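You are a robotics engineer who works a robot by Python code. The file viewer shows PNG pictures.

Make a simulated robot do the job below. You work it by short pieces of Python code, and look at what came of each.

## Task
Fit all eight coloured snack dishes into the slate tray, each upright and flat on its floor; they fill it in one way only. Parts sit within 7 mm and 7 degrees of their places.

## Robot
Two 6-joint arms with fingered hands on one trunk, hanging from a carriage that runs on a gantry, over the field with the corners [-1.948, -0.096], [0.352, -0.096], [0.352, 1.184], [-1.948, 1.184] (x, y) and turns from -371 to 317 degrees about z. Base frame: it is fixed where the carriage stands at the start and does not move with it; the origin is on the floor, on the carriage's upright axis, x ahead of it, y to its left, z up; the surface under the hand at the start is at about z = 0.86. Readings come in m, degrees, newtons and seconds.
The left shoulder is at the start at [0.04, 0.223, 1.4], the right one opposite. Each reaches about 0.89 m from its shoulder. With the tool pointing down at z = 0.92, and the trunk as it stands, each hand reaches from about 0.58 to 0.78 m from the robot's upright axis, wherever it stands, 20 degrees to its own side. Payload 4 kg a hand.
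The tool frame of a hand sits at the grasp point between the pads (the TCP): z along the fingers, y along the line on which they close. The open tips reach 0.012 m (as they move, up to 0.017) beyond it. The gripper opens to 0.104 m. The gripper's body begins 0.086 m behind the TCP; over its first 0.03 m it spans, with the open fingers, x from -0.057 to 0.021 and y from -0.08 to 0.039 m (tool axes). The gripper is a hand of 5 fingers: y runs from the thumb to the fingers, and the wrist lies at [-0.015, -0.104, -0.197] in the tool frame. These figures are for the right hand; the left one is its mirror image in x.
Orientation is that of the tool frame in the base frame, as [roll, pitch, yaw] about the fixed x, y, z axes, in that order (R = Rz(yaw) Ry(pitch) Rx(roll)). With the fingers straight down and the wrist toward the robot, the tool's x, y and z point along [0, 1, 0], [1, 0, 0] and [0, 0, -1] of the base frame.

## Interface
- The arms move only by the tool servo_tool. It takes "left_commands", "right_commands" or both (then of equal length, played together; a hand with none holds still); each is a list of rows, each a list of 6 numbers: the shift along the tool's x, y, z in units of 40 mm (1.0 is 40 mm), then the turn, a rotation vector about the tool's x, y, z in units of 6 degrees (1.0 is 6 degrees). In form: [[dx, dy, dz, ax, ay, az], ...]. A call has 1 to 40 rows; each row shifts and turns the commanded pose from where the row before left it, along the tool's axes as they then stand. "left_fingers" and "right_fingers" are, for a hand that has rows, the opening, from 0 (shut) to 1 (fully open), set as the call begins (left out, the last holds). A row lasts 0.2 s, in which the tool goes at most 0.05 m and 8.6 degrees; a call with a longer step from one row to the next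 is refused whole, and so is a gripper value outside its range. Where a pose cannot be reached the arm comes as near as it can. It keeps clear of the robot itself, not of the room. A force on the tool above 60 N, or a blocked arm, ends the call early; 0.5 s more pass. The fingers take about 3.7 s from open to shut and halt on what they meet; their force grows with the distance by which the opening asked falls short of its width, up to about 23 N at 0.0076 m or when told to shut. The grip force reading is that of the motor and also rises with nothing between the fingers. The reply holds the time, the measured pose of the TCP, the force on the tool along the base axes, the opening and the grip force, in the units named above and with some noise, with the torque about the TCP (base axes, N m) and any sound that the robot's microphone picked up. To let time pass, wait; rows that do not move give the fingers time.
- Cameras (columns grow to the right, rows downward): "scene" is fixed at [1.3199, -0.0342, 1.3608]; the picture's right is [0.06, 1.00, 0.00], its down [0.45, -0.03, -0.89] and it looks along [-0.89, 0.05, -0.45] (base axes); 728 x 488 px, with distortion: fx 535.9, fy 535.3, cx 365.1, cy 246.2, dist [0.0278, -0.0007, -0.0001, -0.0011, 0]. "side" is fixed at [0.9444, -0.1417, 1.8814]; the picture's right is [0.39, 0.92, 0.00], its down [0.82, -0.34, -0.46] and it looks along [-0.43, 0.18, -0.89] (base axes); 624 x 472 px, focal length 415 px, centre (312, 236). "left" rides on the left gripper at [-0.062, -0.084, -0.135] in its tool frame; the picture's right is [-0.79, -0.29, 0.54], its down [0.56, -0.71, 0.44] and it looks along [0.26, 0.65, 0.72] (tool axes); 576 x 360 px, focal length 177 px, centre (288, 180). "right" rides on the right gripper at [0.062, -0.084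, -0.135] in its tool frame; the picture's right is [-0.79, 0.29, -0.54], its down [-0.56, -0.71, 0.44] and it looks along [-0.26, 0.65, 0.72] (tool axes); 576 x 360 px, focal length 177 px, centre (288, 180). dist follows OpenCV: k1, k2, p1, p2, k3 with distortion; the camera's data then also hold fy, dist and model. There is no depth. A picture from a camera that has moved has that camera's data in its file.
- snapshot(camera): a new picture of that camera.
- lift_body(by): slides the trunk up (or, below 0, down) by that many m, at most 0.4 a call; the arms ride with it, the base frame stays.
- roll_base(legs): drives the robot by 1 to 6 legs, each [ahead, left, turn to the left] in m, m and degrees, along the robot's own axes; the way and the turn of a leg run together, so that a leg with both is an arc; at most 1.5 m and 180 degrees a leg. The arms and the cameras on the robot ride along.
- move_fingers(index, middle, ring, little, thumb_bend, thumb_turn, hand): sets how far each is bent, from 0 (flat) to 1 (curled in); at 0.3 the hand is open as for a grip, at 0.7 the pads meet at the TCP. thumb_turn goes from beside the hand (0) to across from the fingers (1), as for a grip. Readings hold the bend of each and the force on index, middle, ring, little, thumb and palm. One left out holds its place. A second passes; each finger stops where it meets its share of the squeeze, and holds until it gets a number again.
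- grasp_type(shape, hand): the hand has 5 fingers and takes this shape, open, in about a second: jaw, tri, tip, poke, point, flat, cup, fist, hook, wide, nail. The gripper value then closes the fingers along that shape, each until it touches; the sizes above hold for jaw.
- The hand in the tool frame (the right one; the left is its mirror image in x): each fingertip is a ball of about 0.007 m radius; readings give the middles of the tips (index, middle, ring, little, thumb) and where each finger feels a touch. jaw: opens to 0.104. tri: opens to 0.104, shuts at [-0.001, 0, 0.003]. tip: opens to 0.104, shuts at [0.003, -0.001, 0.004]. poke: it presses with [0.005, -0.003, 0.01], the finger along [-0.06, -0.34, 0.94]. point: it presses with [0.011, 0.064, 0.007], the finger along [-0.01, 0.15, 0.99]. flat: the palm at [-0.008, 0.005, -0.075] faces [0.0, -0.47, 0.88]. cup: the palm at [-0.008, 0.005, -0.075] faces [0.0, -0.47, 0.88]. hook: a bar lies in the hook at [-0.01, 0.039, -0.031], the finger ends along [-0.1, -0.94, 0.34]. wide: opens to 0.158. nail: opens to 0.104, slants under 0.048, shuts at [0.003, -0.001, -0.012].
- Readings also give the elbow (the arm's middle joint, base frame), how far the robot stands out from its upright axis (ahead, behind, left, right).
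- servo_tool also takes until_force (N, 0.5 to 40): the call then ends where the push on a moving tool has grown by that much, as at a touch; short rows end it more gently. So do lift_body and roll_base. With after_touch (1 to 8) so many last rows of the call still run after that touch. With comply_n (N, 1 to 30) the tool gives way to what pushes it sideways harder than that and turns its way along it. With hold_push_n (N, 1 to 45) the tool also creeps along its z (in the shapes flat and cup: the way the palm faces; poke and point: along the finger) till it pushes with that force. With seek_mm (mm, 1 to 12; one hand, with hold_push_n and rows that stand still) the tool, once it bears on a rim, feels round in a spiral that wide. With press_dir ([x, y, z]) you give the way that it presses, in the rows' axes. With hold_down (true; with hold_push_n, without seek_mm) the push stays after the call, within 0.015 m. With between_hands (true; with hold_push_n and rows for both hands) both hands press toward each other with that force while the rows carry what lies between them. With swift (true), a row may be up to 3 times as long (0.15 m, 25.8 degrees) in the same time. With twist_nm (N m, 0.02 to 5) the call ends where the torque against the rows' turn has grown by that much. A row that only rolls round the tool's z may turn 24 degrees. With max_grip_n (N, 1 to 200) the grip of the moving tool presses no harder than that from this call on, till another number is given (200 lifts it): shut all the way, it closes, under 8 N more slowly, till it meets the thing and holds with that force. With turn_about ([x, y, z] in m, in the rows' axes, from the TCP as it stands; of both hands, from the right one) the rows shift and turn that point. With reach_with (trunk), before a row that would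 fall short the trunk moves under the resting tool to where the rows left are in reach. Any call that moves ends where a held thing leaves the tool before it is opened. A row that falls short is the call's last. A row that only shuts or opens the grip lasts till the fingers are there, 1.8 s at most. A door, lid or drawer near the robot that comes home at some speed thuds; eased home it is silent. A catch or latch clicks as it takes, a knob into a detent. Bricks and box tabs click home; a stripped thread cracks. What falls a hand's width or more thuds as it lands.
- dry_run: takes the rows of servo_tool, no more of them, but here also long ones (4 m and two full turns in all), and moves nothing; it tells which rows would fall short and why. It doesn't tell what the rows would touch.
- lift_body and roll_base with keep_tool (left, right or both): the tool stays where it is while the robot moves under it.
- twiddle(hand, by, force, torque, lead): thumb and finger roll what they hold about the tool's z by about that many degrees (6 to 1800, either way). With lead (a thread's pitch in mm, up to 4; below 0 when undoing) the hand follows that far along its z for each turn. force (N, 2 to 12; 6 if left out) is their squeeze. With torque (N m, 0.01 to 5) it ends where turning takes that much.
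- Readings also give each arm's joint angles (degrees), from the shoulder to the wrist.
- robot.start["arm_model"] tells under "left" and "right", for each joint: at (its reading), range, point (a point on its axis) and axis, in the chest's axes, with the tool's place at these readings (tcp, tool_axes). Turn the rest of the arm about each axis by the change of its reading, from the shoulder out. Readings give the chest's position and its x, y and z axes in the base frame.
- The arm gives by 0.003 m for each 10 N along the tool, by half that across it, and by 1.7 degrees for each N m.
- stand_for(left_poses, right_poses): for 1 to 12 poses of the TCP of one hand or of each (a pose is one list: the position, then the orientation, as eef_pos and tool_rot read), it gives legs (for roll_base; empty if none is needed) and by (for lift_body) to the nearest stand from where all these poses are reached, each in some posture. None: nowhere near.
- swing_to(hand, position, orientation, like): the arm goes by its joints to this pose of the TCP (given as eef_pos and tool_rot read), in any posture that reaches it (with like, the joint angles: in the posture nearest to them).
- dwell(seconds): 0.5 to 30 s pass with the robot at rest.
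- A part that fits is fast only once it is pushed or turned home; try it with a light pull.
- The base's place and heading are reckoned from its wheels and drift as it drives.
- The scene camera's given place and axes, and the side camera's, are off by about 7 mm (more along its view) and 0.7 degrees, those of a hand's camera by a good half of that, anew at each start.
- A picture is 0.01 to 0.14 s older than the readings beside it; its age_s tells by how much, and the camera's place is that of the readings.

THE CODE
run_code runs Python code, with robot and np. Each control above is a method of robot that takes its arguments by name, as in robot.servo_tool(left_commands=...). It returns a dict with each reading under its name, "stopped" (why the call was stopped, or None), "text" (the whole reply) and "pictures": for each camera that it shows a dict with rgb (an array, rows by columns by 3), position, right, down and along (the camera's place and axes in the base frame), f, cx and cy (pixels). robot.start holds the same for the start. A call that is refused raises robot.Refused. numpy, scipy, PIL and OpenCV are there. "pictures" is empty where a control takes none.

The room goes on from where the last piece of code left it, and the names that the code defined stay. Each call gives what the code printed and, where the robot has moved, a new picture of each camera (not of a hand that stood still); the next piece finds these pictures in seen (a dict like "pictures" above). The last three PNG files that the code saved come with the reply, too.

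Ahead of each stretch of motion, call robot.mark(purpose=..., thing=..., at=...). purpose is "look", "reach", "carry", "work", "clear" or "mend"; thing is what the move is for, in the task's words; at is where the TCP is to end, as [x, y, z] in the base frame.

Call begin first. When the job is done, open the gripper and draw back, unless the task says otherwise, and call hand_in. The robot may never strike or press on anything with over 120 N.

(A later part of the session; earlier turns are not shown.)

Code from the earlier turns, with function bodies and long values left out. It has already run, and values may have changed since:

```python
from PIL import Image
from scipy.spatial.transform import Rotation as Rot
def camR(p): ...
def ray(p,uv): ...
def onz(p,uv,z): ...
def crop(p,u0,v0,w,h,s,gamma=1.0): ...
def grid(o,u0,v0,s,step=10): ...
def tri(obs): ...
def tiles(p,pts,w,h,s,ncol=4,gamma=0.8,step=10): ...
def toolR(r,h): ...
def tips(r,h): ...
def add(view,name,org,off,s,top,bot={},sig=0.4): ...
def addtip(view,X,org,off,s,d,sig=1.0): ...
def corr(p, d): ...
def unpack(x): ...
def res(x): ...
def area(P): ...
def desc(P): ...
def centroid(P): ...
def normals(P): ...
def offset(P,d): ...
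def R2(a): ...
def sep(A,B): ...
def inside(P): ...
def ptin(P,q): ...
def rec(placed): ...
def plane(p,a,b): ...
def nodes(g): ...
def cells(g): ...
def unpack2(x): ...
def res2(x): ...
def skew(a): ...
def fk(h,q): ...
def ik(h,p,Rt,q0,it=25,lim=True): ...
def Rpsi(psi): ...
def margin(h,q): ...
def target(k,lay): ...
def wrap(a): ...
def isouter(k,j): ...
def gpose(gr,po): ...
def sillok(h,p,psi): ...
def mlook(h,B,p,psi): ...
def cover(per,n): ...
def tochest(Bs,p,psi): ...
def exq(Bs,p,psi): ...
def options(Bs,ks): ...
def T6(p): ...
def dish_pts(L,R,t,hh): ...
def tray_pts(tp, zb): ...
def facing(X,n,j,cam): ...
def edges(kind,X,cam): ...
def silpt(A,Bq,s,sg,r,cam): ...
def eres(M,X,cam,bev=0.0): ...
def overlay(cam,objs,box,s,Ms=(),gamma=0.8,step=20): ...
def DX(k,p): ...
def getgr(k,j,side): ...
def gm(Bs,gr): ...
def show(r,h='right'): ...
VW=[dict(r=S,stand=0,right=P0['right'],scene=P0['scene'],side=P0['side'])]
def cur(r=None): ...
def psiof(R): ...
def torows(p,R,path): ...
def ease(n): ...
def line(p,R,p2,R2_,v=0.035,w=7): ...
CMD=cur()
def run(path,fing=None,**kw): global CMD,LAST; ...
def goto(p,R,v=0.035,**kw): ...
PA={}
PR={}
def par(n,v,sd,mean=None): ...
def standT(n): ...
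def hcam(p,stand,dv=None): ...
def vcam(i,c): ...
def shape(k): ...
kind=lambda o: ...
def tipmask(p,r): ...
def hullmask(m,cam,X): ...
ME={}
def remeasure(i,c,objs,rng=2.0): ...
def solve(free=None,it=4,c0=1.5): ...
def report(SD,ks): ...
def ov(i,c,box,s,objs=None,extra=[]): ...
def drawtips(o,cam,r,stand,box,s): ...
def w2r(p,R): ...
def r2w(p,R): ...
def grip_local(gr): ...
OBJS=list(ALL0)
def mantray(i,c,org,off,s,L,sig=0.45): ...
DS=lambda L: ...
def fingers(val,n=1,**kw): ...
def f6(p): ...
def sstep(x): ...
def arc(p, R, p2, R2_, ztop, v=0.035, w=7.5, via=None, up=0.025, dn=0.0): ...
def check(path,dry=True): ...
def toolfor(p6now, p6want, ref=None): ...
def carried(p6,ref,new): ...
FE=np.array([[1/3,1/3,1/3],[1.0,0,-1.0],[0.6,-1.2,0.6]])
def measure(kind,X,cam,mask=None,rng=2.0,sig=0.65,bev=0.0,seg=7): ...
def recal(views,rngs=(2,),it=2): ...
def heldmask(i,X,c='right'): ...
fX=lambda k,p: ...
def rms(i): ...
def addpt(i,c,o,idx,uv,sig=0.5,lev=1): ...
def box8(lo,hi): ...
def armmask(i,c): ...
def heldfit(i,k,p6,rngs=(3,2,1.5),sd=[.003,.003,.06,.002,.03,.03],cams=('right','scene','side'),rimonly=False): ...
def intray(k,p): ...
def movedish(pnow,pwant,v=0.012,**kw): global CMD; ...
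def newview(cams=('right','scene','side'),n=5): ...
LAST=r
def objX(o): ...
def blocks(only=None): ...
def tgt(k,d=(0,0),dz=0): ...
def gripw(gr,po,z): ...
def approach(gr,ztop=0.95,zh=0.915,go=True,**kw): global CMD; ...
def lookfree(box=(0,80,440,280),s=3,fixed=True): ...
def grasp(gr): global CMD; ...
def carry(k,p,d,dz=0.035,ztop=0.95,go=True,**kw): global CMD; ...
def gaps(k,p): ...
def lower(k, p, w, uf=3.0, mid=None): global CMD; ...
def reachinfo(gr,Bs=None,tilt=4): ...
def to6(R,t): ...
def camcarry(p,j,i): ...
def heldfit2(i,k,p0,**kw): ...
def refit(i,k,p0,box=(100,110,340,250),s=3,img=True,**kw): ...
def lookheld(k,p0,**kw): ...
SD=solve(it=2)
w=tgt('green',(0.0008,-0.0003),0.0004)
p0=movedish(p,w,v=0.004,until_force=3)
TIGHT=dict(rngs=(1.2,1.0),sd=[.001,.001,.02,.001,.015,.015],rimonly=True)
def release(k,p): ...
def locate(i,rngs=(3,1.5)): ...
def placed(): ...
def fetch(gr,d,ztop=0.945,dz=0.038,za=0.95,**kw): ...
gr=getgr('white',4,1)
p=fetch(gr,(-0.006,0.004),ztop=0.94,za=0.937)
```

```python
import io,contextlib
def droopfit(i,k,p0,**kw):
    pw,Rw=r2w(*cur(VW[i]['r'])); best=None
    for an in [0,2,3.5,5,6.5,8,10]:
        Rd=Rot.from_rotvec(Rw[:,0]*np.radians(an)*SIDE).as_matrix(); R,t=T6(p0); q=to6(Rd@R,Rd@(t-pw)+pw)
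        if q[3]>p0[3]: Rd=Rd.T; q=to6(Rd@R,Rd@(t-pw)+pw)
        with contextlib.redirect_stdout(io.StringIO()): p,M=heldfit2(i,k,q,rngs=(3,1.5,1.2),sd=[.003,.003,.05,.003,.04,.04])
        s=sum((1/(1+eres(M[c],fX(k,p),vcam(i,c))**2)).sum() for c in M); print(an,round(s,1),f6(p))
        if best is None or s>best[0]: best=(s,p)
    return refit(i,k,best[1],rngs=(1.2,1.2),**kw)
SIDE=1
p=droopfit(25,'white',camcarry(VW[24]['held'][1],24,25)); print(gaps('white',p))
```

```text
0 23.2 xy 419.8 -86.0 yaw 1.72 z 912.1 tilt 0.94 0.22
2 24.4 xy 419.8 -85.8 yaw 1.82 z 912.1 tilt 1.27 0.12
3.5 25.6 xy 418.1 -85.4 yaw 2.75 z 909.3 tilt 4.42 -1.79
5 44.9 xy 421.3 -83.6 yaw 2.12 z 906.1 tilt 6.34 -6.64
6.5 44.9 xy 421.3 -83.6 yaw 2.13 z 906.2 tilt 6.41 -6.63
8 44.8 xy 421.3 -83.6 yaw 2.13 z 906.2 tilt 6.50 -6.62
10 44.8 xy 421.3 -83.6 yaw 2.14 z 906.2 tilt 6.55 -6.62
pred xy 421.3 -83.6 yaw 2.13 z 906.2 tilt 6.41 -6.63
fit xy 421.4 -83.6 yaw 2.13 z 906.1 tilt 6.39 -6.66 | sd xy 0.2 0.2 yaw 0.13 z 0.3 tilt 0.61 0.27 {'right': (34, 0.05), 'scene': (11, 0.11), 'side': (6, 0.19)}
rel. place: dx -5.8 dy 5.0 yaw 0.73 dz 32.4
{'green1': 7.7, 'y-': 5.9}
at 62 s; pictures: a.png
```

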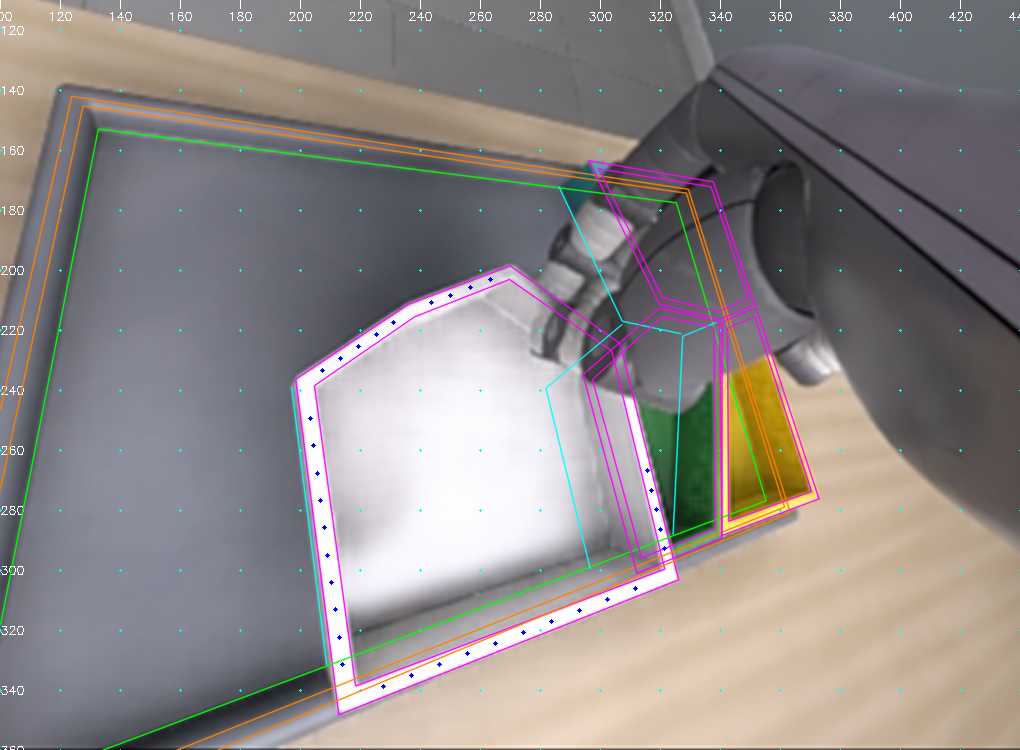

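```python
def lower(k,p,w,uf=3.0,mid=None,bias=(0,0,0),**kw):
    global CMD
    ref=cur(); CMD=(ref[0]+np.array(bias),ref[1]); m=w.copy(); m[3]=p[3]-0.002 if mid is None else mid
    a=toolfor(p,m); b=toolfor(p,w); path=line(*CMD,*a,v=0.006,w=4.5)+line(*a,*b,v=0.005)
    if check(path,False)<3: return None
    run(path,until_force=uf,**kw); return carried(p,ref,cur())
w=tgt('white',(-0.007,0.005),0.003); print(gaps('white',w))
p0=lower('white',p,w,mid=0.898,bias=(0.003,0.001,0)); p=lookheld('white',p0); print(gaps('white',p))
```

```text
{'green1': 9.2, 'y-': 5.9}
11 rows; margins [17, 19, 20, 20, 21, 21, 22, 23, 23, 24, 24] end q [-42.   7. 119.  17. -51. -22.]
  least y (y,z): elbow [-0.283   1.2528] wrist [-0.1359  1.1357] cam [-0.0795  1.0726]
t 65.1 stopped None pos [0.445, -0.0443, 0.8999] rot [-170.6, -1.6, 147.1] F [0.5, 0.5, -2.0] T [0.07, -0.12, -0.01] open 0.0009 grip 19.9 ff [10.2, 7.7, 0.0, 0.0, 17.9, 0.0] q [-42.5, 6.6, 0.0, 119.0, 17.1, -50.8, -22.5] chest [0.1398, 0.06, 1.4981] [0.1403, 0.0624, 36.4]
   err mm [-1.2 -0.3 -1.1] deg [-0.04 -0.15 -0.08] 11 rows 
view 26 [-0.1 -0.3 -1.  -0.2 -0.1  1.7] {'tray': (41, 0.15), 'yellow1': (9, 0.07), 'green1': (14, 0.08)}
pred xy 417.2 -84.1 yaw 1.43 z 875.4 tilt -0.16 -0.11
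fit xy 417.3 -83.8 yaw 1.48 z 875.1 tilt 0.45 -0.31 | sd xy 0.1 0.3 yaw 0.12 z 0.3 tilt 0.64 0.27 {'right': (34, 0.06), 'scene': (7, 0.07), 'side': (2, 0.39)}
rel. place: dx -9.8 dy 4.8 yaw 0.08 dz 1.3
{'y-': 5.7}
at 65 s; pictures: scene, right, side, a.png
```

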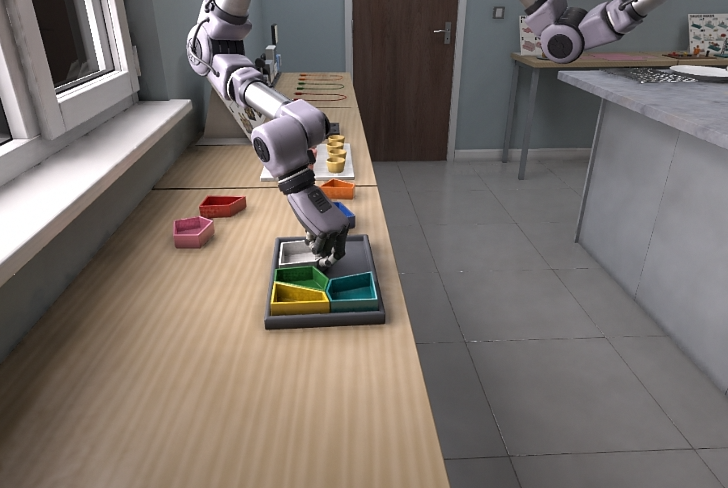

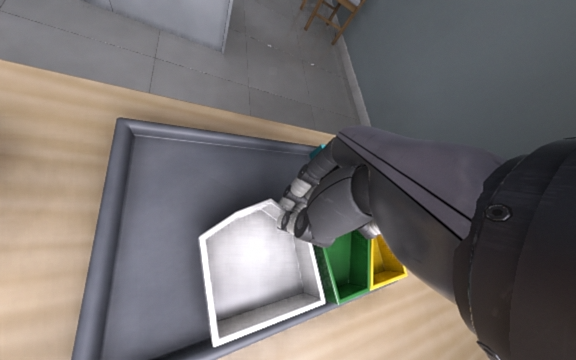

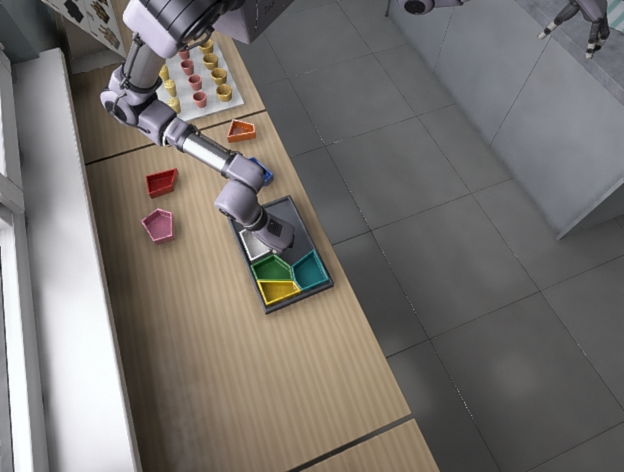

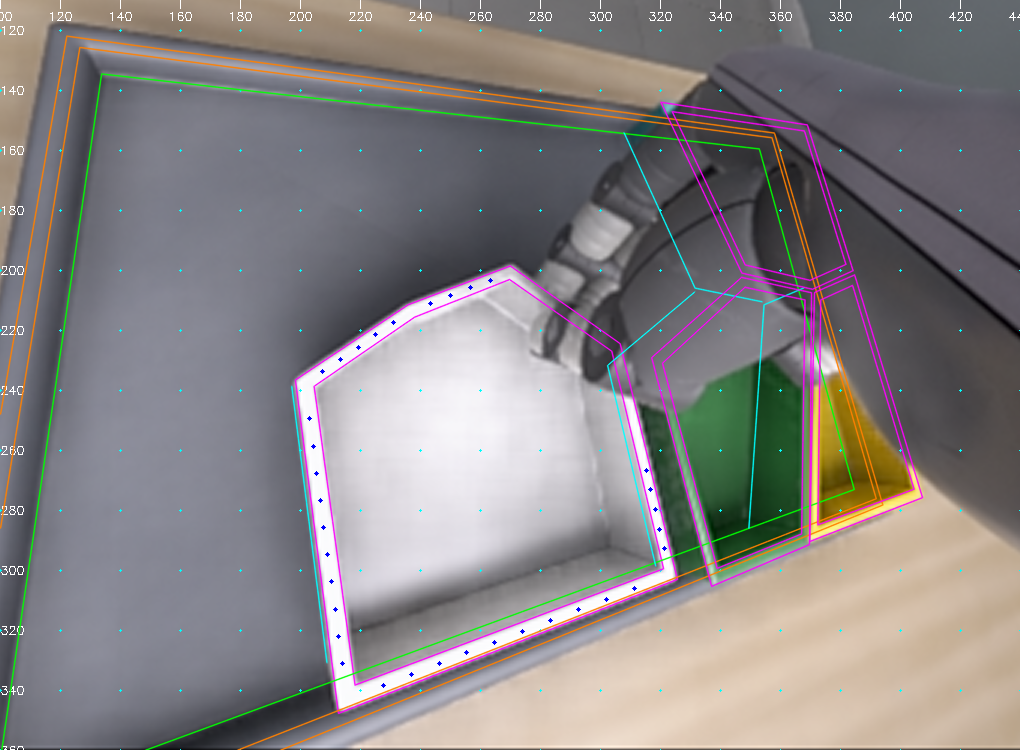

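```python
w=tgt('white',(0.0020,-0.0006),0.0003); print(gaps('white',w))
p0=movedish(p,w,v=0.004,until_force=3); p=lookheld('white',p0,box=(160,170,260,190),**TIGHT); print(gaps('white',p))
```

```text
{'green1': 0.7, 'y-': 0.3}
t 66.6 stopped None pos [0.4563, -0.0494, 0.8987] rot [-170.0, -1.7, 147.2] F [-1.1, -0.3, -1.8] T [0.03, -0.06, 0.0] open 0.0009 grip 20.0 ff [10.2, 7.8, 0.0, 0.0, 18.0, 0.0] q [-41.4, 9.4, 0.0, 118.2, 18.5, -51.3, -20.8] chest [0.1399, 0.06, 1.4981] [0.1403, 0.0624, 36.4]
   err mm [-0.8 -0.1  0.3] deg [0.  0.1 0.2] 6 rows 
view 27 [ 0.6  0.  -0.8  0.6 -0.2  0.2] {'tray': (36, 0.11), 'yellow1': (10, 0.07), 'green1': (8, 0.13)}
pred xy 428.9 -89.4 yaw 1.47 z 874.3 tilt 0.13 0.08
fit xy 428.8 -89.5 yaw 1.48 z 874.3 tilt 0.06 0.31 | sd xy 0.1 0.3 yaw 0.13 z 0.4 tilt 0.68 0.28 {'right': (34, 0.06), 'scene': (6, 0.25), 'side': (2, 0.3)}
rel. place: dx 1.6 dy -1.1 yaw 0.08 dz 0.5
{'green1': 1.1, 'y-': -0.2}
at 67 s; pictures: scene, right, side, a.png
```

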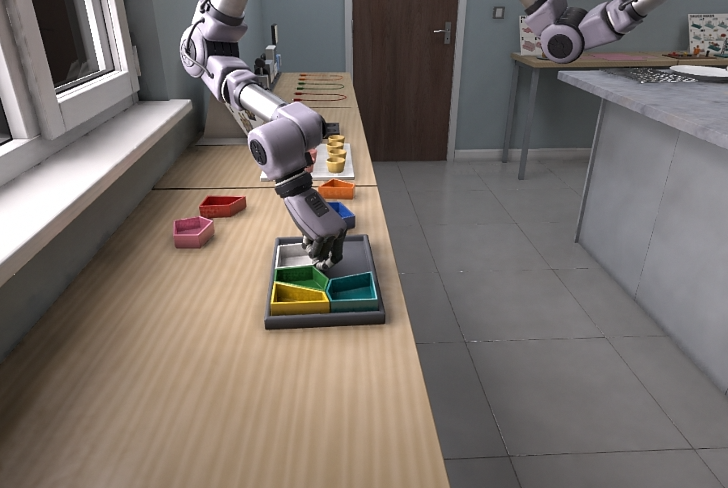

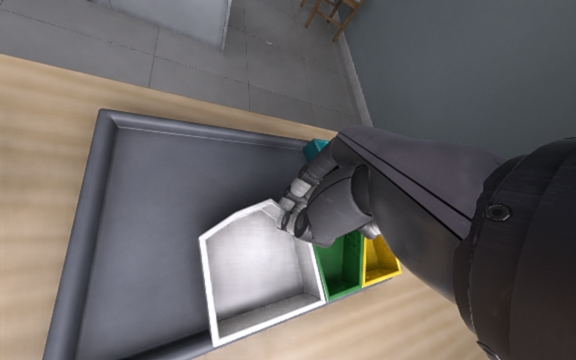

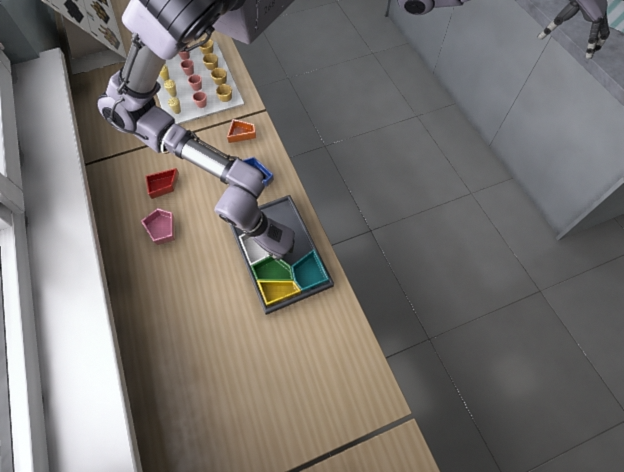

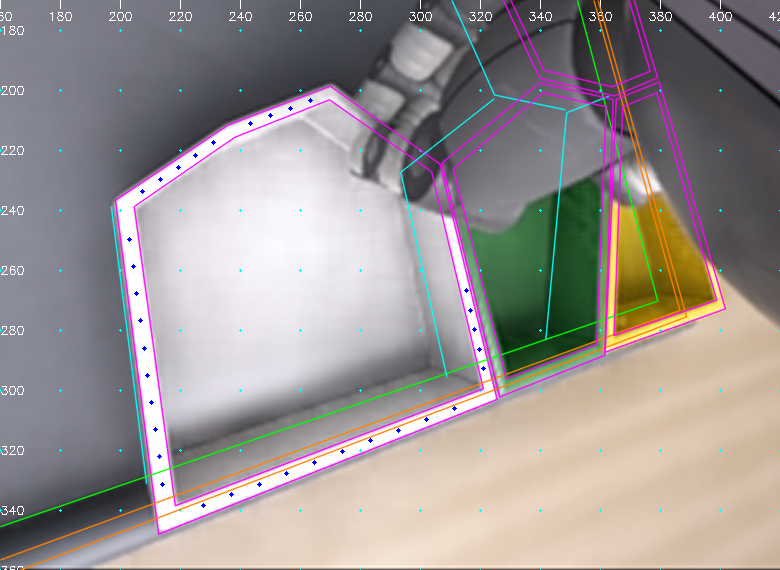

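```python
release('white',p)
BB=np.array([[x,y,th,z] for x in np.arange(-0.25,0.2,0.035) for y in np.arange(0.0,0.42,0.035) for th in np.arange(-40,41,8) for z in [1.498,1.53,1.56,1.59]])
cand=[('pink',3,1),('orange',3,1),('blue',3,1),('red',3,1),('blue',4,-1),('blue',1,1),('red',1,1)]
m=np.array([reachinfo(getgr(*c),BB).min(1) for c in cand])
for sel in [(0,1,2,3),(0,1,4,3),(0,1,5,3),(1,2,3),(0,1),(2,3),(0,),(1,)]:
    s_=m[list(sel)].min(0)+0.1*m[list(sel)].mean(0)
    for i in np.argsort(-s_)[:2]: print(sel,BB[i],m[:,i].round(0))
for c in cand: print(c,reachinfo(getgr(*c)).round())
```

```text
t 68.1 stopped None pos [0.4563, -0.0493, 0.8988] rot [-169.9, -1.6, 147.2] F [-0.2, -0.5, 0.3] T [0.0, 0.03, 0.0] open 0.0129 grip 0.1 ff [0.0, 0.0, 0.0, 0.0, 0.0, 0.0] q [-41.3, 9.3, 0.0, 118.2, 18.4, -51.6, -20.8] chest [0.1399, 0.06, 1.4981] [0.1403, 0.0624, 36.4]
   err mm [-0.8 -0.   0.4] deg [-0.14  0.07  0.2 ] 1 rows 
view 28 [ 0.4  0.5  0.1  0.8 -0.4  0.7] {'tray': (36, 0.12), 'yellow1': (10, 0.06), 'green1': (8, 0.09)}
pred xy 429.0 -89.5 yaw 1.51 z 874.7 tilt -0.09 0.42
fit xy 428.9 -89.6 yaw 1.51 z 873.9 tilt -0.21 0.29 | sd xy 0.1 0.3 yaw 0.14 z 0.4 tilt 0.71 0.28 {'right': (34, 0.07), 'scene': (6, 0.28), 'side': (2, 0.28)}
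rel. place: dx 1.6 dy -1.2 yaw 0.11 dz 0.1
{'green1': 1.1, 'y-': -0.3}
(0, 1, 2, 3) [-0.04   0.315  0.     1.498] [15. 16. 19. 17. 28. 18. 27.]
(0, 1, 2, 3) [ 0.03   0.315 -8.     1.53 ] [20. 13. 14. 25. 26. 13. 31.]
(0, 1, 4, 3) [-0.04   0.315  0.     1.498] [15. 16. 19. 17. 28. 18. 27.]
(0, 1, 4, 3) [-0.005  0.315 -8.     1.498] [16. 13. 14. 26. 29.  7. 26.]
(0, 1, 5, 3) [-0.04   0.315  0.     1.498] [15. 16. 19. 17. 28. 18. 27.]
(0, 1, 5, 3) [-0.005  0.315  0.     1.53 ] [17. 13. 17. 18. 21. 22. 28.]
(1, 2, 3) [-0.075  0.35   0.     1.498] [-30.  19.  20.  26.  29.  17.  22.]
(1, 2, 3) [-0.005  0.385 -8.     1.53 ] [-30.  18.  19.  32.  26.  14. -30.]
(0, 1) [-0.04   0.315  0.     1.498] [15. 16. 19. 17. 28. 18. 27.]
(0, 1) [ 0.03   0.315 -8.     1.53 ] [20. 13. 14. 25. 26. 13. 31.]
(2, 3) [-0.11  0.35  0.    1.53] [-30. -30.  24.  26.  26.  14. -30.]
(2, 3) [-0.145  0.315  8.     1.53 ] [-30. -30.  24.  29.  23.  22.  11.]
(0,) [ 0.03  0.28 -8.    1.53] [21. 11.  9. 22. 24. 10. 30.]
(0,) [ 0.03   0.315 -8.     1.53 ] [20. 13. 14. 25. 26. 13. 31.]
(1,) [-0.11   0.315  8.     1.498] [-30.  21.  16.  15.  26.  25.  26.]
(1,) [-0.11   0.35   8.     1.498] [-30.  19.  17.  15.  23.  27.  14.]
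('pink', 3, 1) [[ -9. -18.  22.  23.  28.]]
('orange', 3, 1) [[-26. -30.  17.  19.  20.]]
('blue', 3, 1) [[ -5. -12. -10.  -9.  -5.]]
('red', 3, 1) [[ -9. -17.  -0.   2.   5.]]
('blue', 4, -1) [[ -2.  -8. -10.  -2.   3.]]
('blue', 1, 1) [[-1. -8. -5. -4.  0.]]
('red', 1, 1) [[-12. -30.   6.   8.  11.]]
at 68 s; pictures: scene, right, side
```

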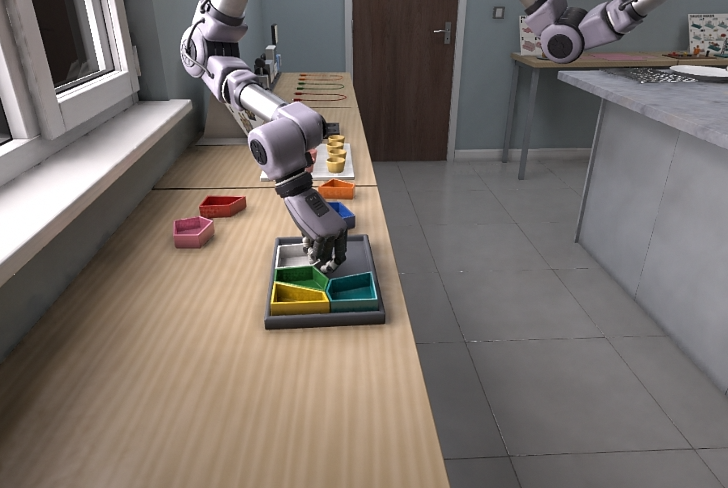

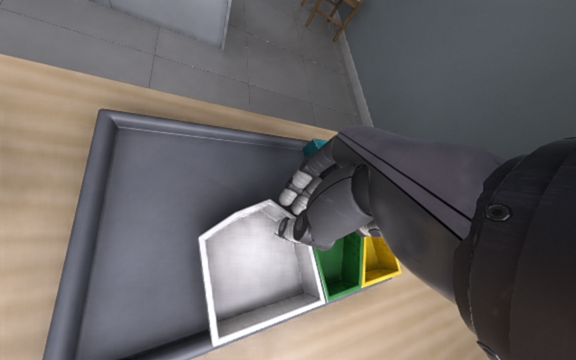

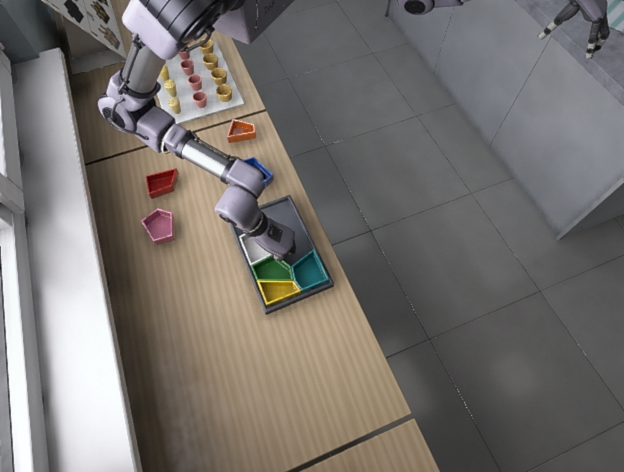

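```python
BB=np.array([[x,y,th,1.498] for x in np.arange(-0.07,0.021,0.01) for y in np.arange(0.27,0.341,0.01) for th in np.arange(-8,7,2)])
m=np.array([reachinfo(getgr(*c),BB).min(1) for c in cand[:4]]); s_=(m-np.array([[4],[0],[0],[0]])).min(0)+0.05*m.mean(0)
for i in np.argsort(-s_)[:3]: print(BB[i],m[:,i].round())
Bt=BB[np.argmax(s_)]
CMD=cur(); p1=CMD[0]+[0,0,0.028]; path=[(CMD[0]+[0,0,0.008],CMD[1]),(CMD[0]+[0,0,0.022],CMD[1])]
path+=line(*path[-1],CMD[0]+[0.01,0,0.052],Rpsi(psiof(CMD[1])-8),v=0.016,w=7)
if check(path)>3:
    run(path); i=lookfree(); solve(it=2); placed()
    gr=getgr('pink',3,1); robot.mark(purpose='reach',thing='pink snack dish',at=gripw(gr,PA['pink0'],0.888)[0].tolist())
    hd=np.arctan2(LAST['chest axes'][0][1],LAST['chest axes'][0][0]); th=np.radians(Bt[2])-hd
    al=R2(-hd-th/2)@(Bt[:2]-np.array(LAST['chest position'][:2]))/np.sinc(th/2/np.pi); print(al,np.degrees(th))
    r=robot.roll_base(legs=[[float(al[0]),float(al[1]),float(np.degrees(th))]]); LAST=r; show(r); CMD=cur()
    STAND=2; par('st2',PA['st1'],[.008,.008,.012]); i=newview()
    Image.fromarray(ov(i,'right',(0,0,576,360),2.5)).save('a.png'); print(i)
```

```text
[-0.02   0.31  -4.     1.498] [18. 15. 16. 21.]
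[-0.03   0.32   0.     1.498] [19. 14. 19. 14.]
[-0.02   0.31  -2.     1.498] [19. 14. 18. 16.]
6 rows; margins [24, 21, 20, 19, 17, 16] end q [-50.  11. 126.  13. -40. -10.]
  least y (y,z): elbow [-0.2896  1.2567] wrist [-0.1385  1.148 ] cam [-0.0729  1.0858]
  dry: every row is in reach
right fingertips at the last pose, as now bent (base frame): [[0.471, -0.034, 0.947], [0.484, -0.045, 0.947], [0.482, -0.072, 1.007], [0.493, -0.085, 1.014], [0.458, -0.061, 0.948]]
t 69.8 stopped None pos [0.4674, -0.0495, 0.9518] rot [-180.0, -0.3, 139.4] F [-0.2, -0.6, -0.3] T [-0.01, 0.01, 0.01] open 0.0135 grip 0.0 ff [0.0, 0.0, 0.1, 0.0, 0.0, 0.1] q [-49.6, 11.5, 0.0, 126.2, 13.7, -39.5, -9.2] chest [0.1399, 0.06, 1.4981] [0.1403, 0.0624, 36.4]
   err mm [ 1.1 -0.2  1. ] deg [ 0.2   0.23 -0.08] 6 rows 
view 29 [-0.6 -0.9 -1.4  1.1 -2.   1. ] {'tray': (42, 0.2), 'yellow1': (5, 0.1), 'teal1': (4, 0.25), 'green1': (11, 0.46), 'white1': (41, 0.23)}
yellow1 rel. place: dx 0.6 dy -0.5 yaw -0.74
teal1 rel. place: dx 1.2 dy -0.2 yaw -0.04
green1 rel. place: dx 1.1 dy -0.5 yaw 0.25
white1 rel. place: dx 2.1 dy -1.1 yaw 0.17
[-0.0853  0.2908] -40.513508237878085
t 72.2 stopped None pos [0.1576, 0.0118, 0.951] rot [-179.9, 0.1, 98.9] F [0.1, 0.5, 0.9] T [-0.01, 0.03, 0.04] open 0.0135 grip 0.0 ff [0.0, 0.0, 0.1, 0.1, 0.1, 0.0] q [-49.5, 11.1, 0.0, 126.3, 13.2, -39.8, -9.5] chest [-0.0209, 0.3085, 1.4981] [-0.0229, 0.3072, -4.0]
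30
at 72 s; pictures: scene, right, left, side, a.png
```

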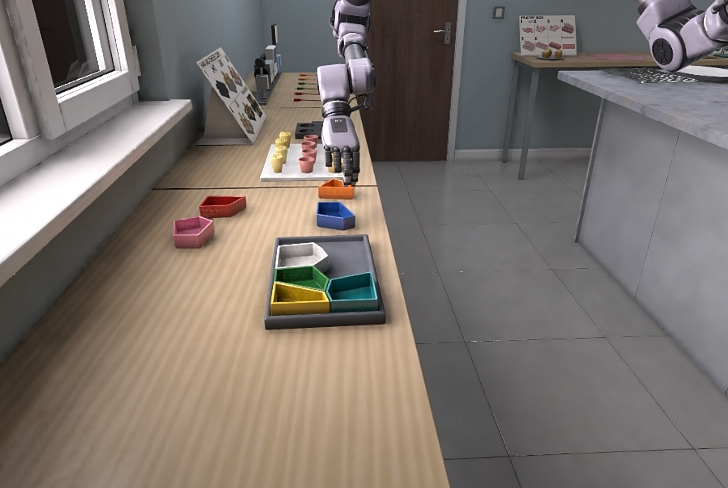

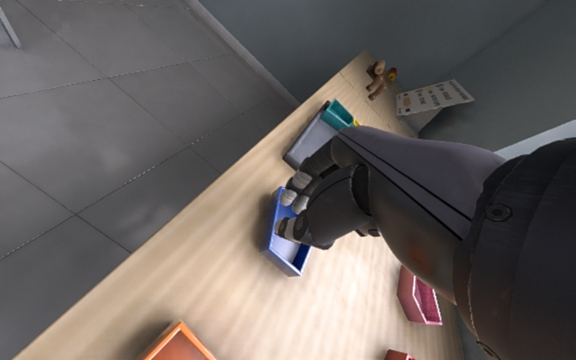

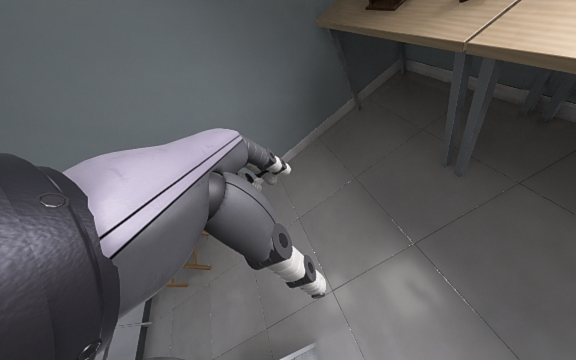

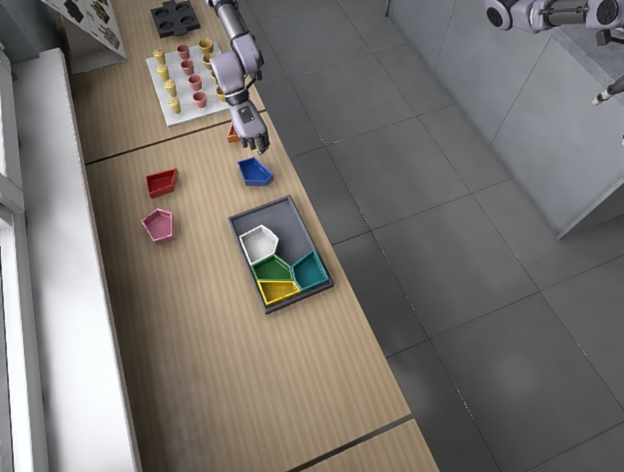

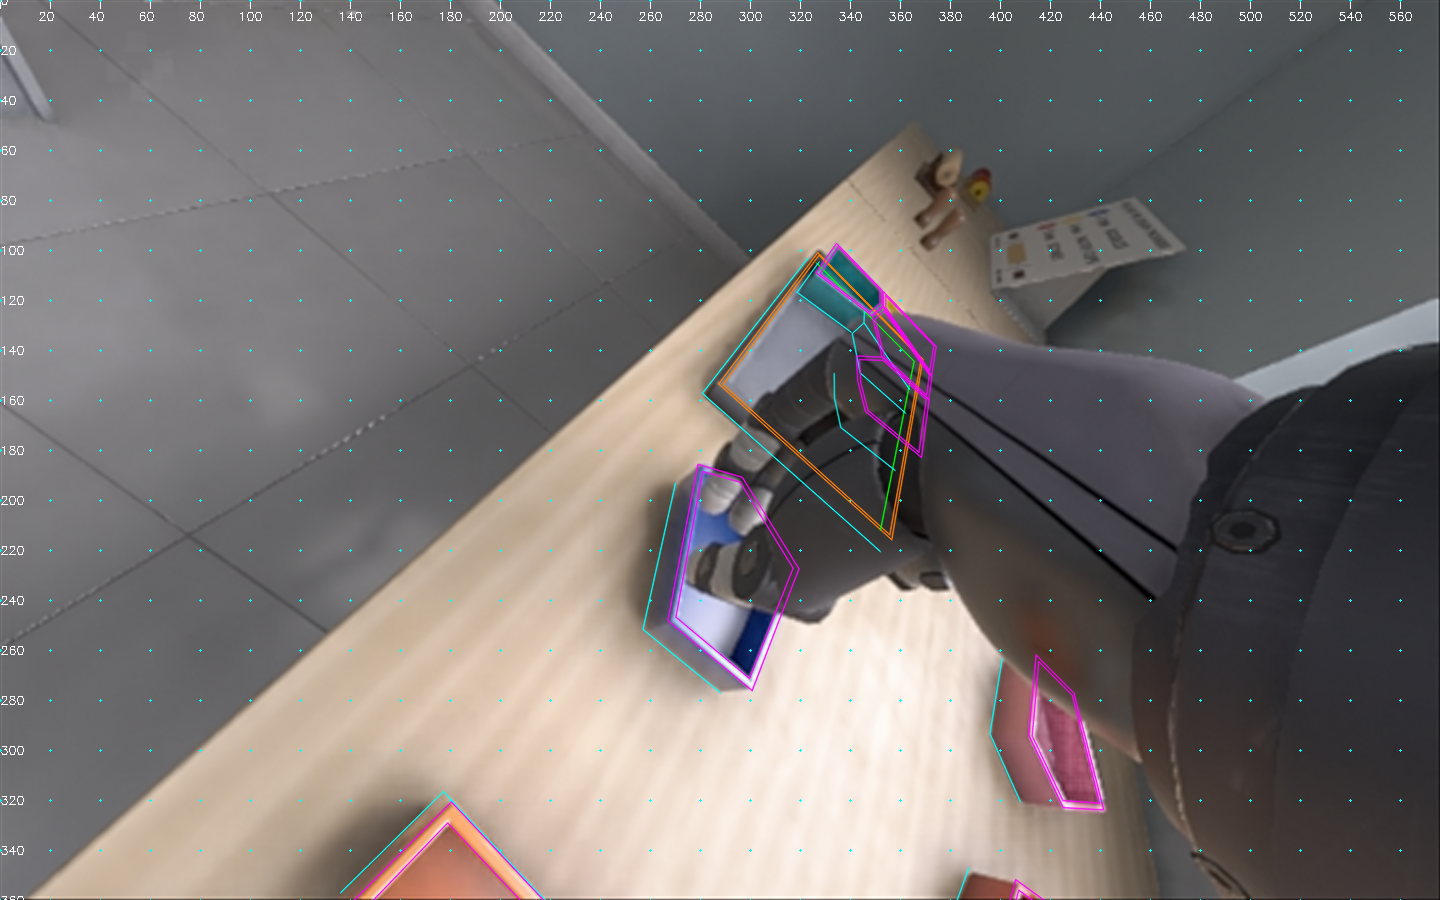

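```python
for rg in (3,1.5): remeasure(30,'right',OBJS,rg); solve(['st2','v30'],c0=rg)
for c in ['scene','side']: VW[30][c+'mask']=armmask(30,c); remeasure(30,c,[o for o in OBJS if o[-1]=='1'],1.0)
remeasure(29,'right',OBJS,1.5); SD=solve(it=2); report(SD,['st2','g']); print(rms(30))
def drooped(p,an,ref):
    pw,Rw=r2w(*ref); R,t=T6(p); Rd=Rot.from_rotvec(Rw[:,0]*np.radians(an)).as_matrix(); q=to6(Rd@R,Rd@(t-pw)+pw)
    return q if q[3]<=p[3] else to6(Rd.T@R,Rd.T@(t-pw)+pw)
def carry(k,p,d,dz=0.035,ztop=0.95,droop=3,**kw):
    global CMD
    CMD=cur(); ref=cur(); pd=drooped(p,droop,ref); goal=toolfor(pd,tgt(k,d,dz)); path=arc(*CMD,*goal,ztop,v=0.035,up=0.045,**kw)
    if check(path)>3 and len(path)<=40:
        robot.mark(purpose='carry',thing=k+' snack dish',at=toolfor(pd,tgt(k))[0].tolist())
        run(path); i=newview(); heldmask(i,fX(k,camcarry(pd,i-1,i))); locate(i)
        with contextlib.redirect_stdout(io.StringIO()): q=droopfit(i,k,camcarry(p,i-1,i))
        heldmask(i,fX(k,q)); locate(i,(1.5,)); return refit(i,k,q,rngs=(1.5,1.2))
gr=getgr('pink',3,1); p=fetch(gr,(-0.002,0.005),ztop=0.953,dz=0.038,za=0.945,droop=5.5)
```

```text
st2 [-0.6  0.5 -1.2] +- [1.3 1.3 2.8]
g [279.3 169.6  93.7  93.3  54.4 132.3 184.4  69.4 161.8 208.4  60.2  69.4  88.2  86.1 119.8  96.1 155.8  68.7 207.2  94.4 247.1  86.    0.7] +- [1.4 0.7 1.1 0.4 0.7 1.2 1.  0.6 0.8 1.  0.6 0.4 0.7 0.5 0.7 0.4 0.8 0.4 1.1 0.5 1.1 0.3 0.2]
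{'orange0': (6, 0.01), 'blue0': (20, 0.18), 'pink0': (16, 0.23), 'teal1': (6, 0.15)}
14 rows; margins [16, 13, 16, 18, 20, 21, 18, 16, 15, 16, 18, 22, 24, 25] end q [ -9.  48.  70.  75. -35. -37.]
  least y (y,z): elbow [-0.185   1.2951] wrist [-0.3433  1.1122] cam [-0.2659  1.05  ]
  dry: every row is in reach
right fingertips at the last pose, as now bent (base frame): [[0.323, -0.318, 0.911], [0.323, -0.335, 0.911], [0.302, -0.352, 0.971], [0.3, -0.368, 0.977], [0.294, -0.326, 0.912]]
t 75.7 stopped None pos [0.3076, -0.3259, 0.9138] rot [-180.0, -0.1, 91.3] F [-0.3, -0.1, -0.4] T [0.01, 0.01, 0.01] open 0.0171 grip 0.0 ff [0.0, 0.1, 0.1, 0.1, 0.1, 0.0] q [-8.9, 48.1, 0.0, 69.4, 75.6, -35.2, -36.9] chest [-0.0211, 0.309, 1.4981] [-0.0231, 0.3075, -4.0]
   err mm [-1.2 -0.2 -1.2] deg [ 0.1   0.   -0.19] 14 rows 
view 31 [ 1.  -0.3  0.3 -0.9  0.8  0.1] {'pink0': (37, 0.13), 'tray': (24, 0.72), 'yellow1': (9, 0.07), 'green1': (11, 1.01), 'white1': (21, 0.32)}
right [ 0.1  4.6 -3.5  8.8 -9.3 -0.7] +- [0.4 0.3 0.5 0.8 0.8 0.9]
tray [454.7 -45.6  24.9 279.8 170.   11.   18.    7.3   4.2] +- [0.6 0.4 1.5 0.3 0.3 0.1 0.5 0.3 0.7]
v31 [ 0.4 -0.2 -0.1 -0.5  0.5  0.2] +- [0.5 0.6 0.5 1.3 1.6 1.4]
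{'pink0': (37, 0.07), 'tray': (20, 0.54), 'yellow1': (9, 0.09), 'green1': (11, 0.98), 'white1': (23, 0.23)}
yellow1 rel. place: dx 0.7 dy -0.5 yaw -0.74
teal1 rel. place: dx 1.3 dy -0.1 yaw -0.09
green1 rel. place: dx 1.2 dy -0.6 yaw -0.03
white1 rel. place: dx 2.3 dy -1.1 yaw 0.20
local corr [-0.2  0.3 -0.4]
t 76.9 stopped None pos [0.3083, -0.3241, 0.8876] rot [-180.0, -0.1, 91.3] F [-0.9, -0.1, -0.2] T [0.04, 0.01, 0.01] open 0.0171 grip 0.1 ff [0.1, 0.1, 0.0, 0.0, 0.0, 0.1] q [-4.2, 44.6, 0.0, 62.2, 77.1, -35.8, -44.3] chest [-0.0201, 0.3091, 1.4995] [-0.0231, 0.3075, -4.0]
   err mm [0.1 1.1 0.7] deg [0.1  0.   0.27] 4 rows 
t 79.3 stopped None pos [0.3085, -0.325, 0.8872] rot [180.0, -0.1, 91.2] F [0.2, -1.3, 0.9] T [0.02, -0.06, -0.02] open 0.0 grip 20.2 ff [10.5, 9.1, 0.1, 0.1, 19.3, 0.0] q [-4.0, 44.6, 0.0, 61.9, 77.2, -35.9, -44.5] chest [-0.0202, 0.309, 1.4995] [-0.0231, 0.3075, -4.0]
   err mm [0.3 0.2 0.3] deg [0.1  0.   0.17] 1 rows 
[[0.0059, 0.0037, 0.0045], [-0.0105, 0.0032, 0.0032], None, None, [-0.0006, -0.0018, 0.0034]]
view 32 [-0.4 -1.2 -0.   0.1 -1.3  1.4] {'tray': (21, 0.74), 'yellow1': (3, 0.15), 'green1': (4, 0.75), 'white1': (13, 0.09)}
pred xy 262.6 -323.8 yaw -93.08 z 863.3 tilt 0.00 0.00
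fit xy 264.3 -324.4 yaw -93.17 z 863.1 tilt -0.16 -0.94 | sd xy 0.2 0.2 yaw 0.17 z 0.3 tilt 0.31 0.44 {'right': (35, 0.07), 'scene': (7, 0.36), 'side': (4, 1.1)}
rel. place: dx -218.8 dy -310.8 yaw -94.59 dz -10.3
18 rows; margins [26, 25, 25, 27, 31, 36, 42, 48, 51, 45, 39, 33, 29, 24, 21, 20, 20, 20] end q [  29.    4.   59.   33.  -95. -101.]
  least y (y,z): elbow [-0.1808  1.28  ] wrist [-0.3424  1.104 ] cam [-0.265   1.0283]
  dry: every row is in reach
right fingertips at the last pose, as now bent (base frame): [[0.464, 0.047, 0.93], [0.48, 0.048, 0.931], [0.498, 0.046, 0.999], [0.514, 0.045, 1.005], [0.471, 0.035, 0.932]]
t 83.3 stopped None pos [0.4716, 0.0394, 0.9333] rot [-173.4, -0.5, -174.2] F [-0.4, 0.3, -1.6] T [0.03, 0.02, -0.01] open 0.0 grip 20.2 ff [10.3, 9.0, 0.0, 0.0, 19.4, 0.0] q [29.7, 3.5, 0.0, 57.7, 32.8, -94.3, -101.2] chest [-0.0203, 0.309, 1.4995] [-0.0231, 0.3075, -4.0]
   err mm [ 1.8 -1.3 -1.5] deg [-0.19  0.21  0.01] 18 rows 
view 33 [-0.5  0.1  0.2 -1.  -0.5 -0.5] {'blue0': (13, 0.2), 'tray': (25, 0.12), 'teal1': (17, 0.05), 'green1': (4, 0.52), 'white1': (32, 0.13)}
view 33 [-0.5  0.1  0.2 -1.  -0.4 -0.6] {'blue0': (13, 0.2), 'tray': (26, 0.13), 'teal1': (17, 0.05), 'green1': (4, 0.52), 'white1': (32, 0.13)}
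pred xy 475.8 -3.4 yaw 2.20 z 906.4 tilt 2.88 -1.02
fit xy 475.9 -3.4 yaw 2.22 z 906.3 tilt 2.94 -1.23 | sd xy 0.4 0.3 yaw 0.24 z 0.4 tilt 0.84 0.59 {'right': (26, 0.07), 'scene': (12, 0.23), 'side': (3, 1.18)}
rel. place: dx 0.8 dy 4.8 yaw 0.80 dz 32.8
at 83 s; pictures: scene, right, side, a.png
```

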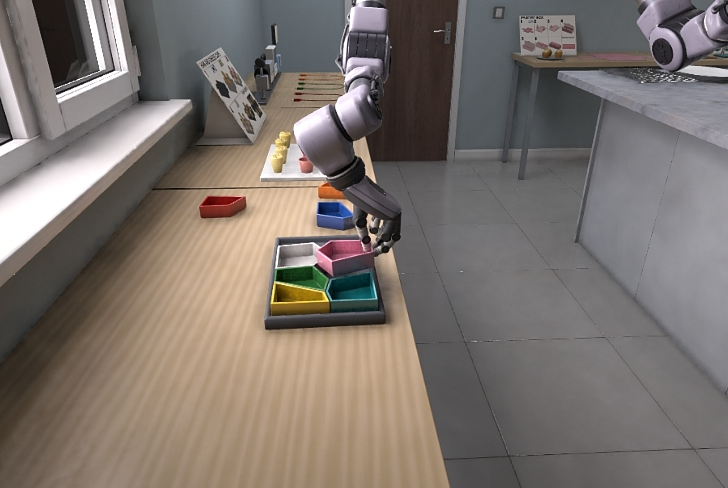

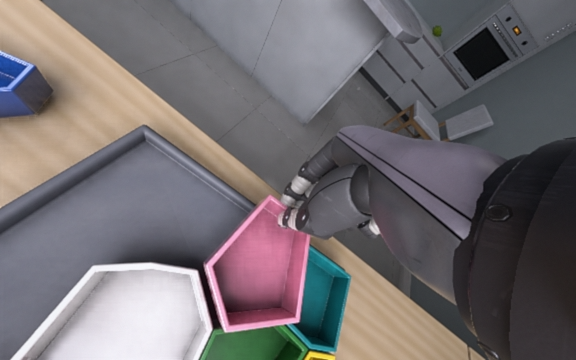

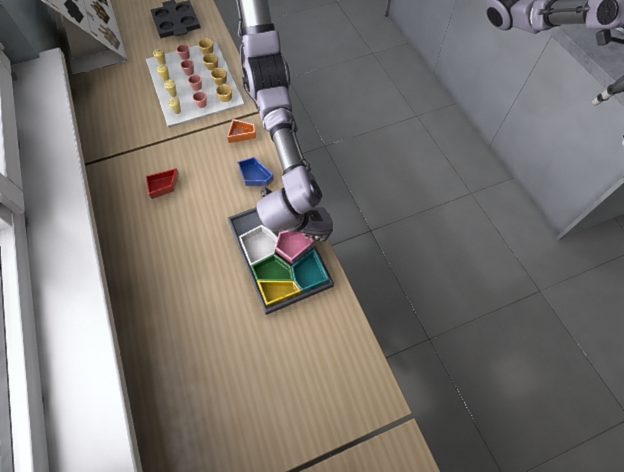

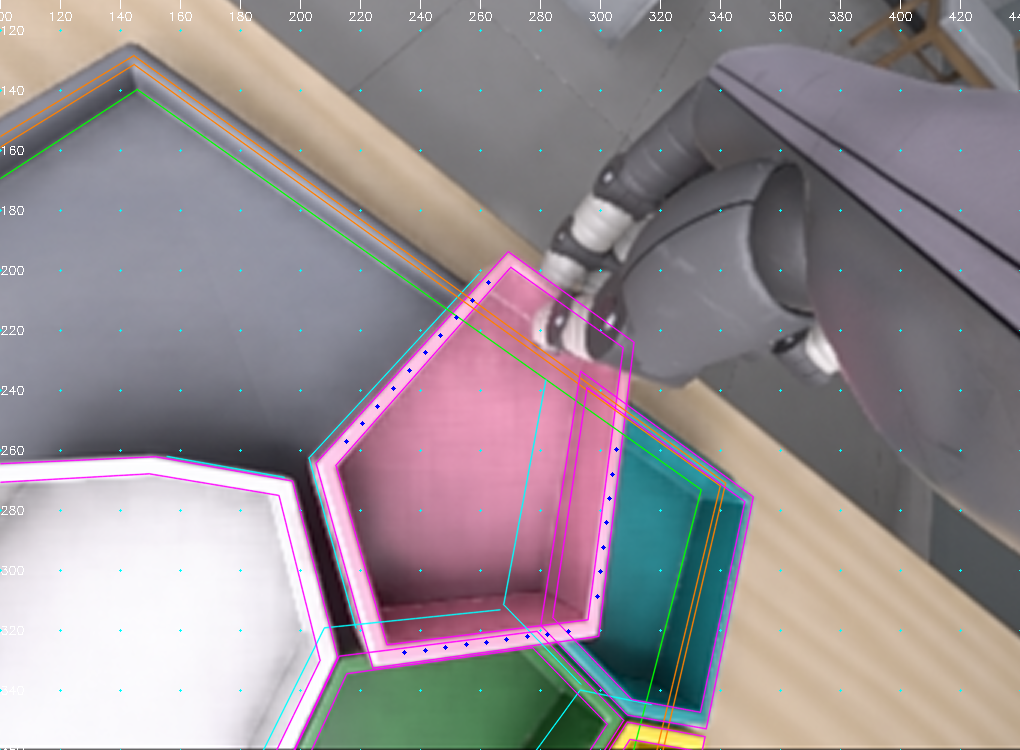

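```python
for j in (31,32):
    for o in ['tray','green1','white1','yellow1']: ME.pop((j,'right',o),None)
SD=solve(it=2); report(SD,['st2','tray']); placed(); p=refit(33,'pink',p,rngs=(1.5,1.2),img=False)
w=tgt('pink',(-0.0015,0.0035),0.014); print(gaps('pink',w))
p0=lower('pink',p,w,bias=(-0.001,0.0005,0.0005)); p=lookheld('pink',p0,**TIGHT); print(gaps('pink',p))
```

```text
st2 [-0.3 -0.1 -1.3] +- [0.8 0.7 1.8]
tray [454.6 -45.6  24.8 279.8 169.9  11.   17.9   7.3   4.1] +- [0.6 0.4 1.5 0.3 0.3 0.1 0.5 0.3 0.7]
yellow1 rel. place: dx 0.6 dy -0.5 yaw -0.71
teal1 rel. place: dx 1.2 dy -0.2 yaw -0.08
green1 rel. place: dx 1.1 dy -0.5 yaw 0.21
white1 rel. place: dx 2.3 dy -1.1 yaw 0.27
pred xy 475.9 -3.4 yaw 2.22 z 906.3 tilt 2.94 -1.23
fit xy 475.9 -3.5 yaw 2.27 z 906.5 tilt 3.01 -1.18 | sd xy 0.3 0.3 yaw 0.24 z 0.4 tilt 0.84 0.56 {'right': (26, 0.08), 'scene': (12, 0.21), 'side': (2, 0.72)}
rel. place: dx 0.7 dy 4.7 yaw 0.85 dz 32.9
{'teal1': 2.8, 'green1': 6.0, 'white1': 2.6, 'y+': -2.7}
7 rows; margins [22, 22, 23, 23, 24, 25, 25] end q [  31.    2.   51.   28.  -90. -102.]
  least y (y,z): elbow [0.0563 1.2173] wrist [-0.0289  1.1402] cam [-0.0257  1.0781]
t 85.1 stopped None pos [0.4708, 0.0398, 0.9125] rot [-170.5, -1.7, -175.2] F [0.8, 0.7, -2.2] T [0.05, 0.01, 0.0] open 0.0 grip 20.0 ff [10.7, 8.6, 0.1, 0.1, 19.4, 0.0] q [30.9, 2.0, 0.0, 52.2, 28.4, -90.0, -101.5] chest [-0.0202, 0.3091, 1.4995] [-0.0231, 0.3075, -4.0]
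   err mm [0.2 0.3 0.3] deg [-0.   -0.27 -0.08] 7 rows 
view 34 [ 0.4 -0.2  0.1  0.   0.6  0.4] {'blue0': (8, 0.18), 'tray': (29, 0.07), 'teal1': (17, 0.04), 'green1': (3, 0.01), 'white1': (25, 0.03)}
pred xy 474.4 -4.7 yaw 1.40 z 888.9 tilt -0.12 -0.42
fit xy 474.4 -4.8 yaw 2.07 z 888.9 tilt 0.44 0.63 | sd xy 0.2 0.3 yaw 0.24 z 0.3 tilt 0.95 0.34 {'right': (26, 0.05), 'scene': (8, 0.24)}
rel. place: dx -0.8 dy 3.5 yaw 0.65 dz 15.3
{'teal1': 1.5, 'green1': 5.2, 'white1': 3.1, 'y+': -2.9}
at 85 s; pictures: scene, right, side, a.png
```

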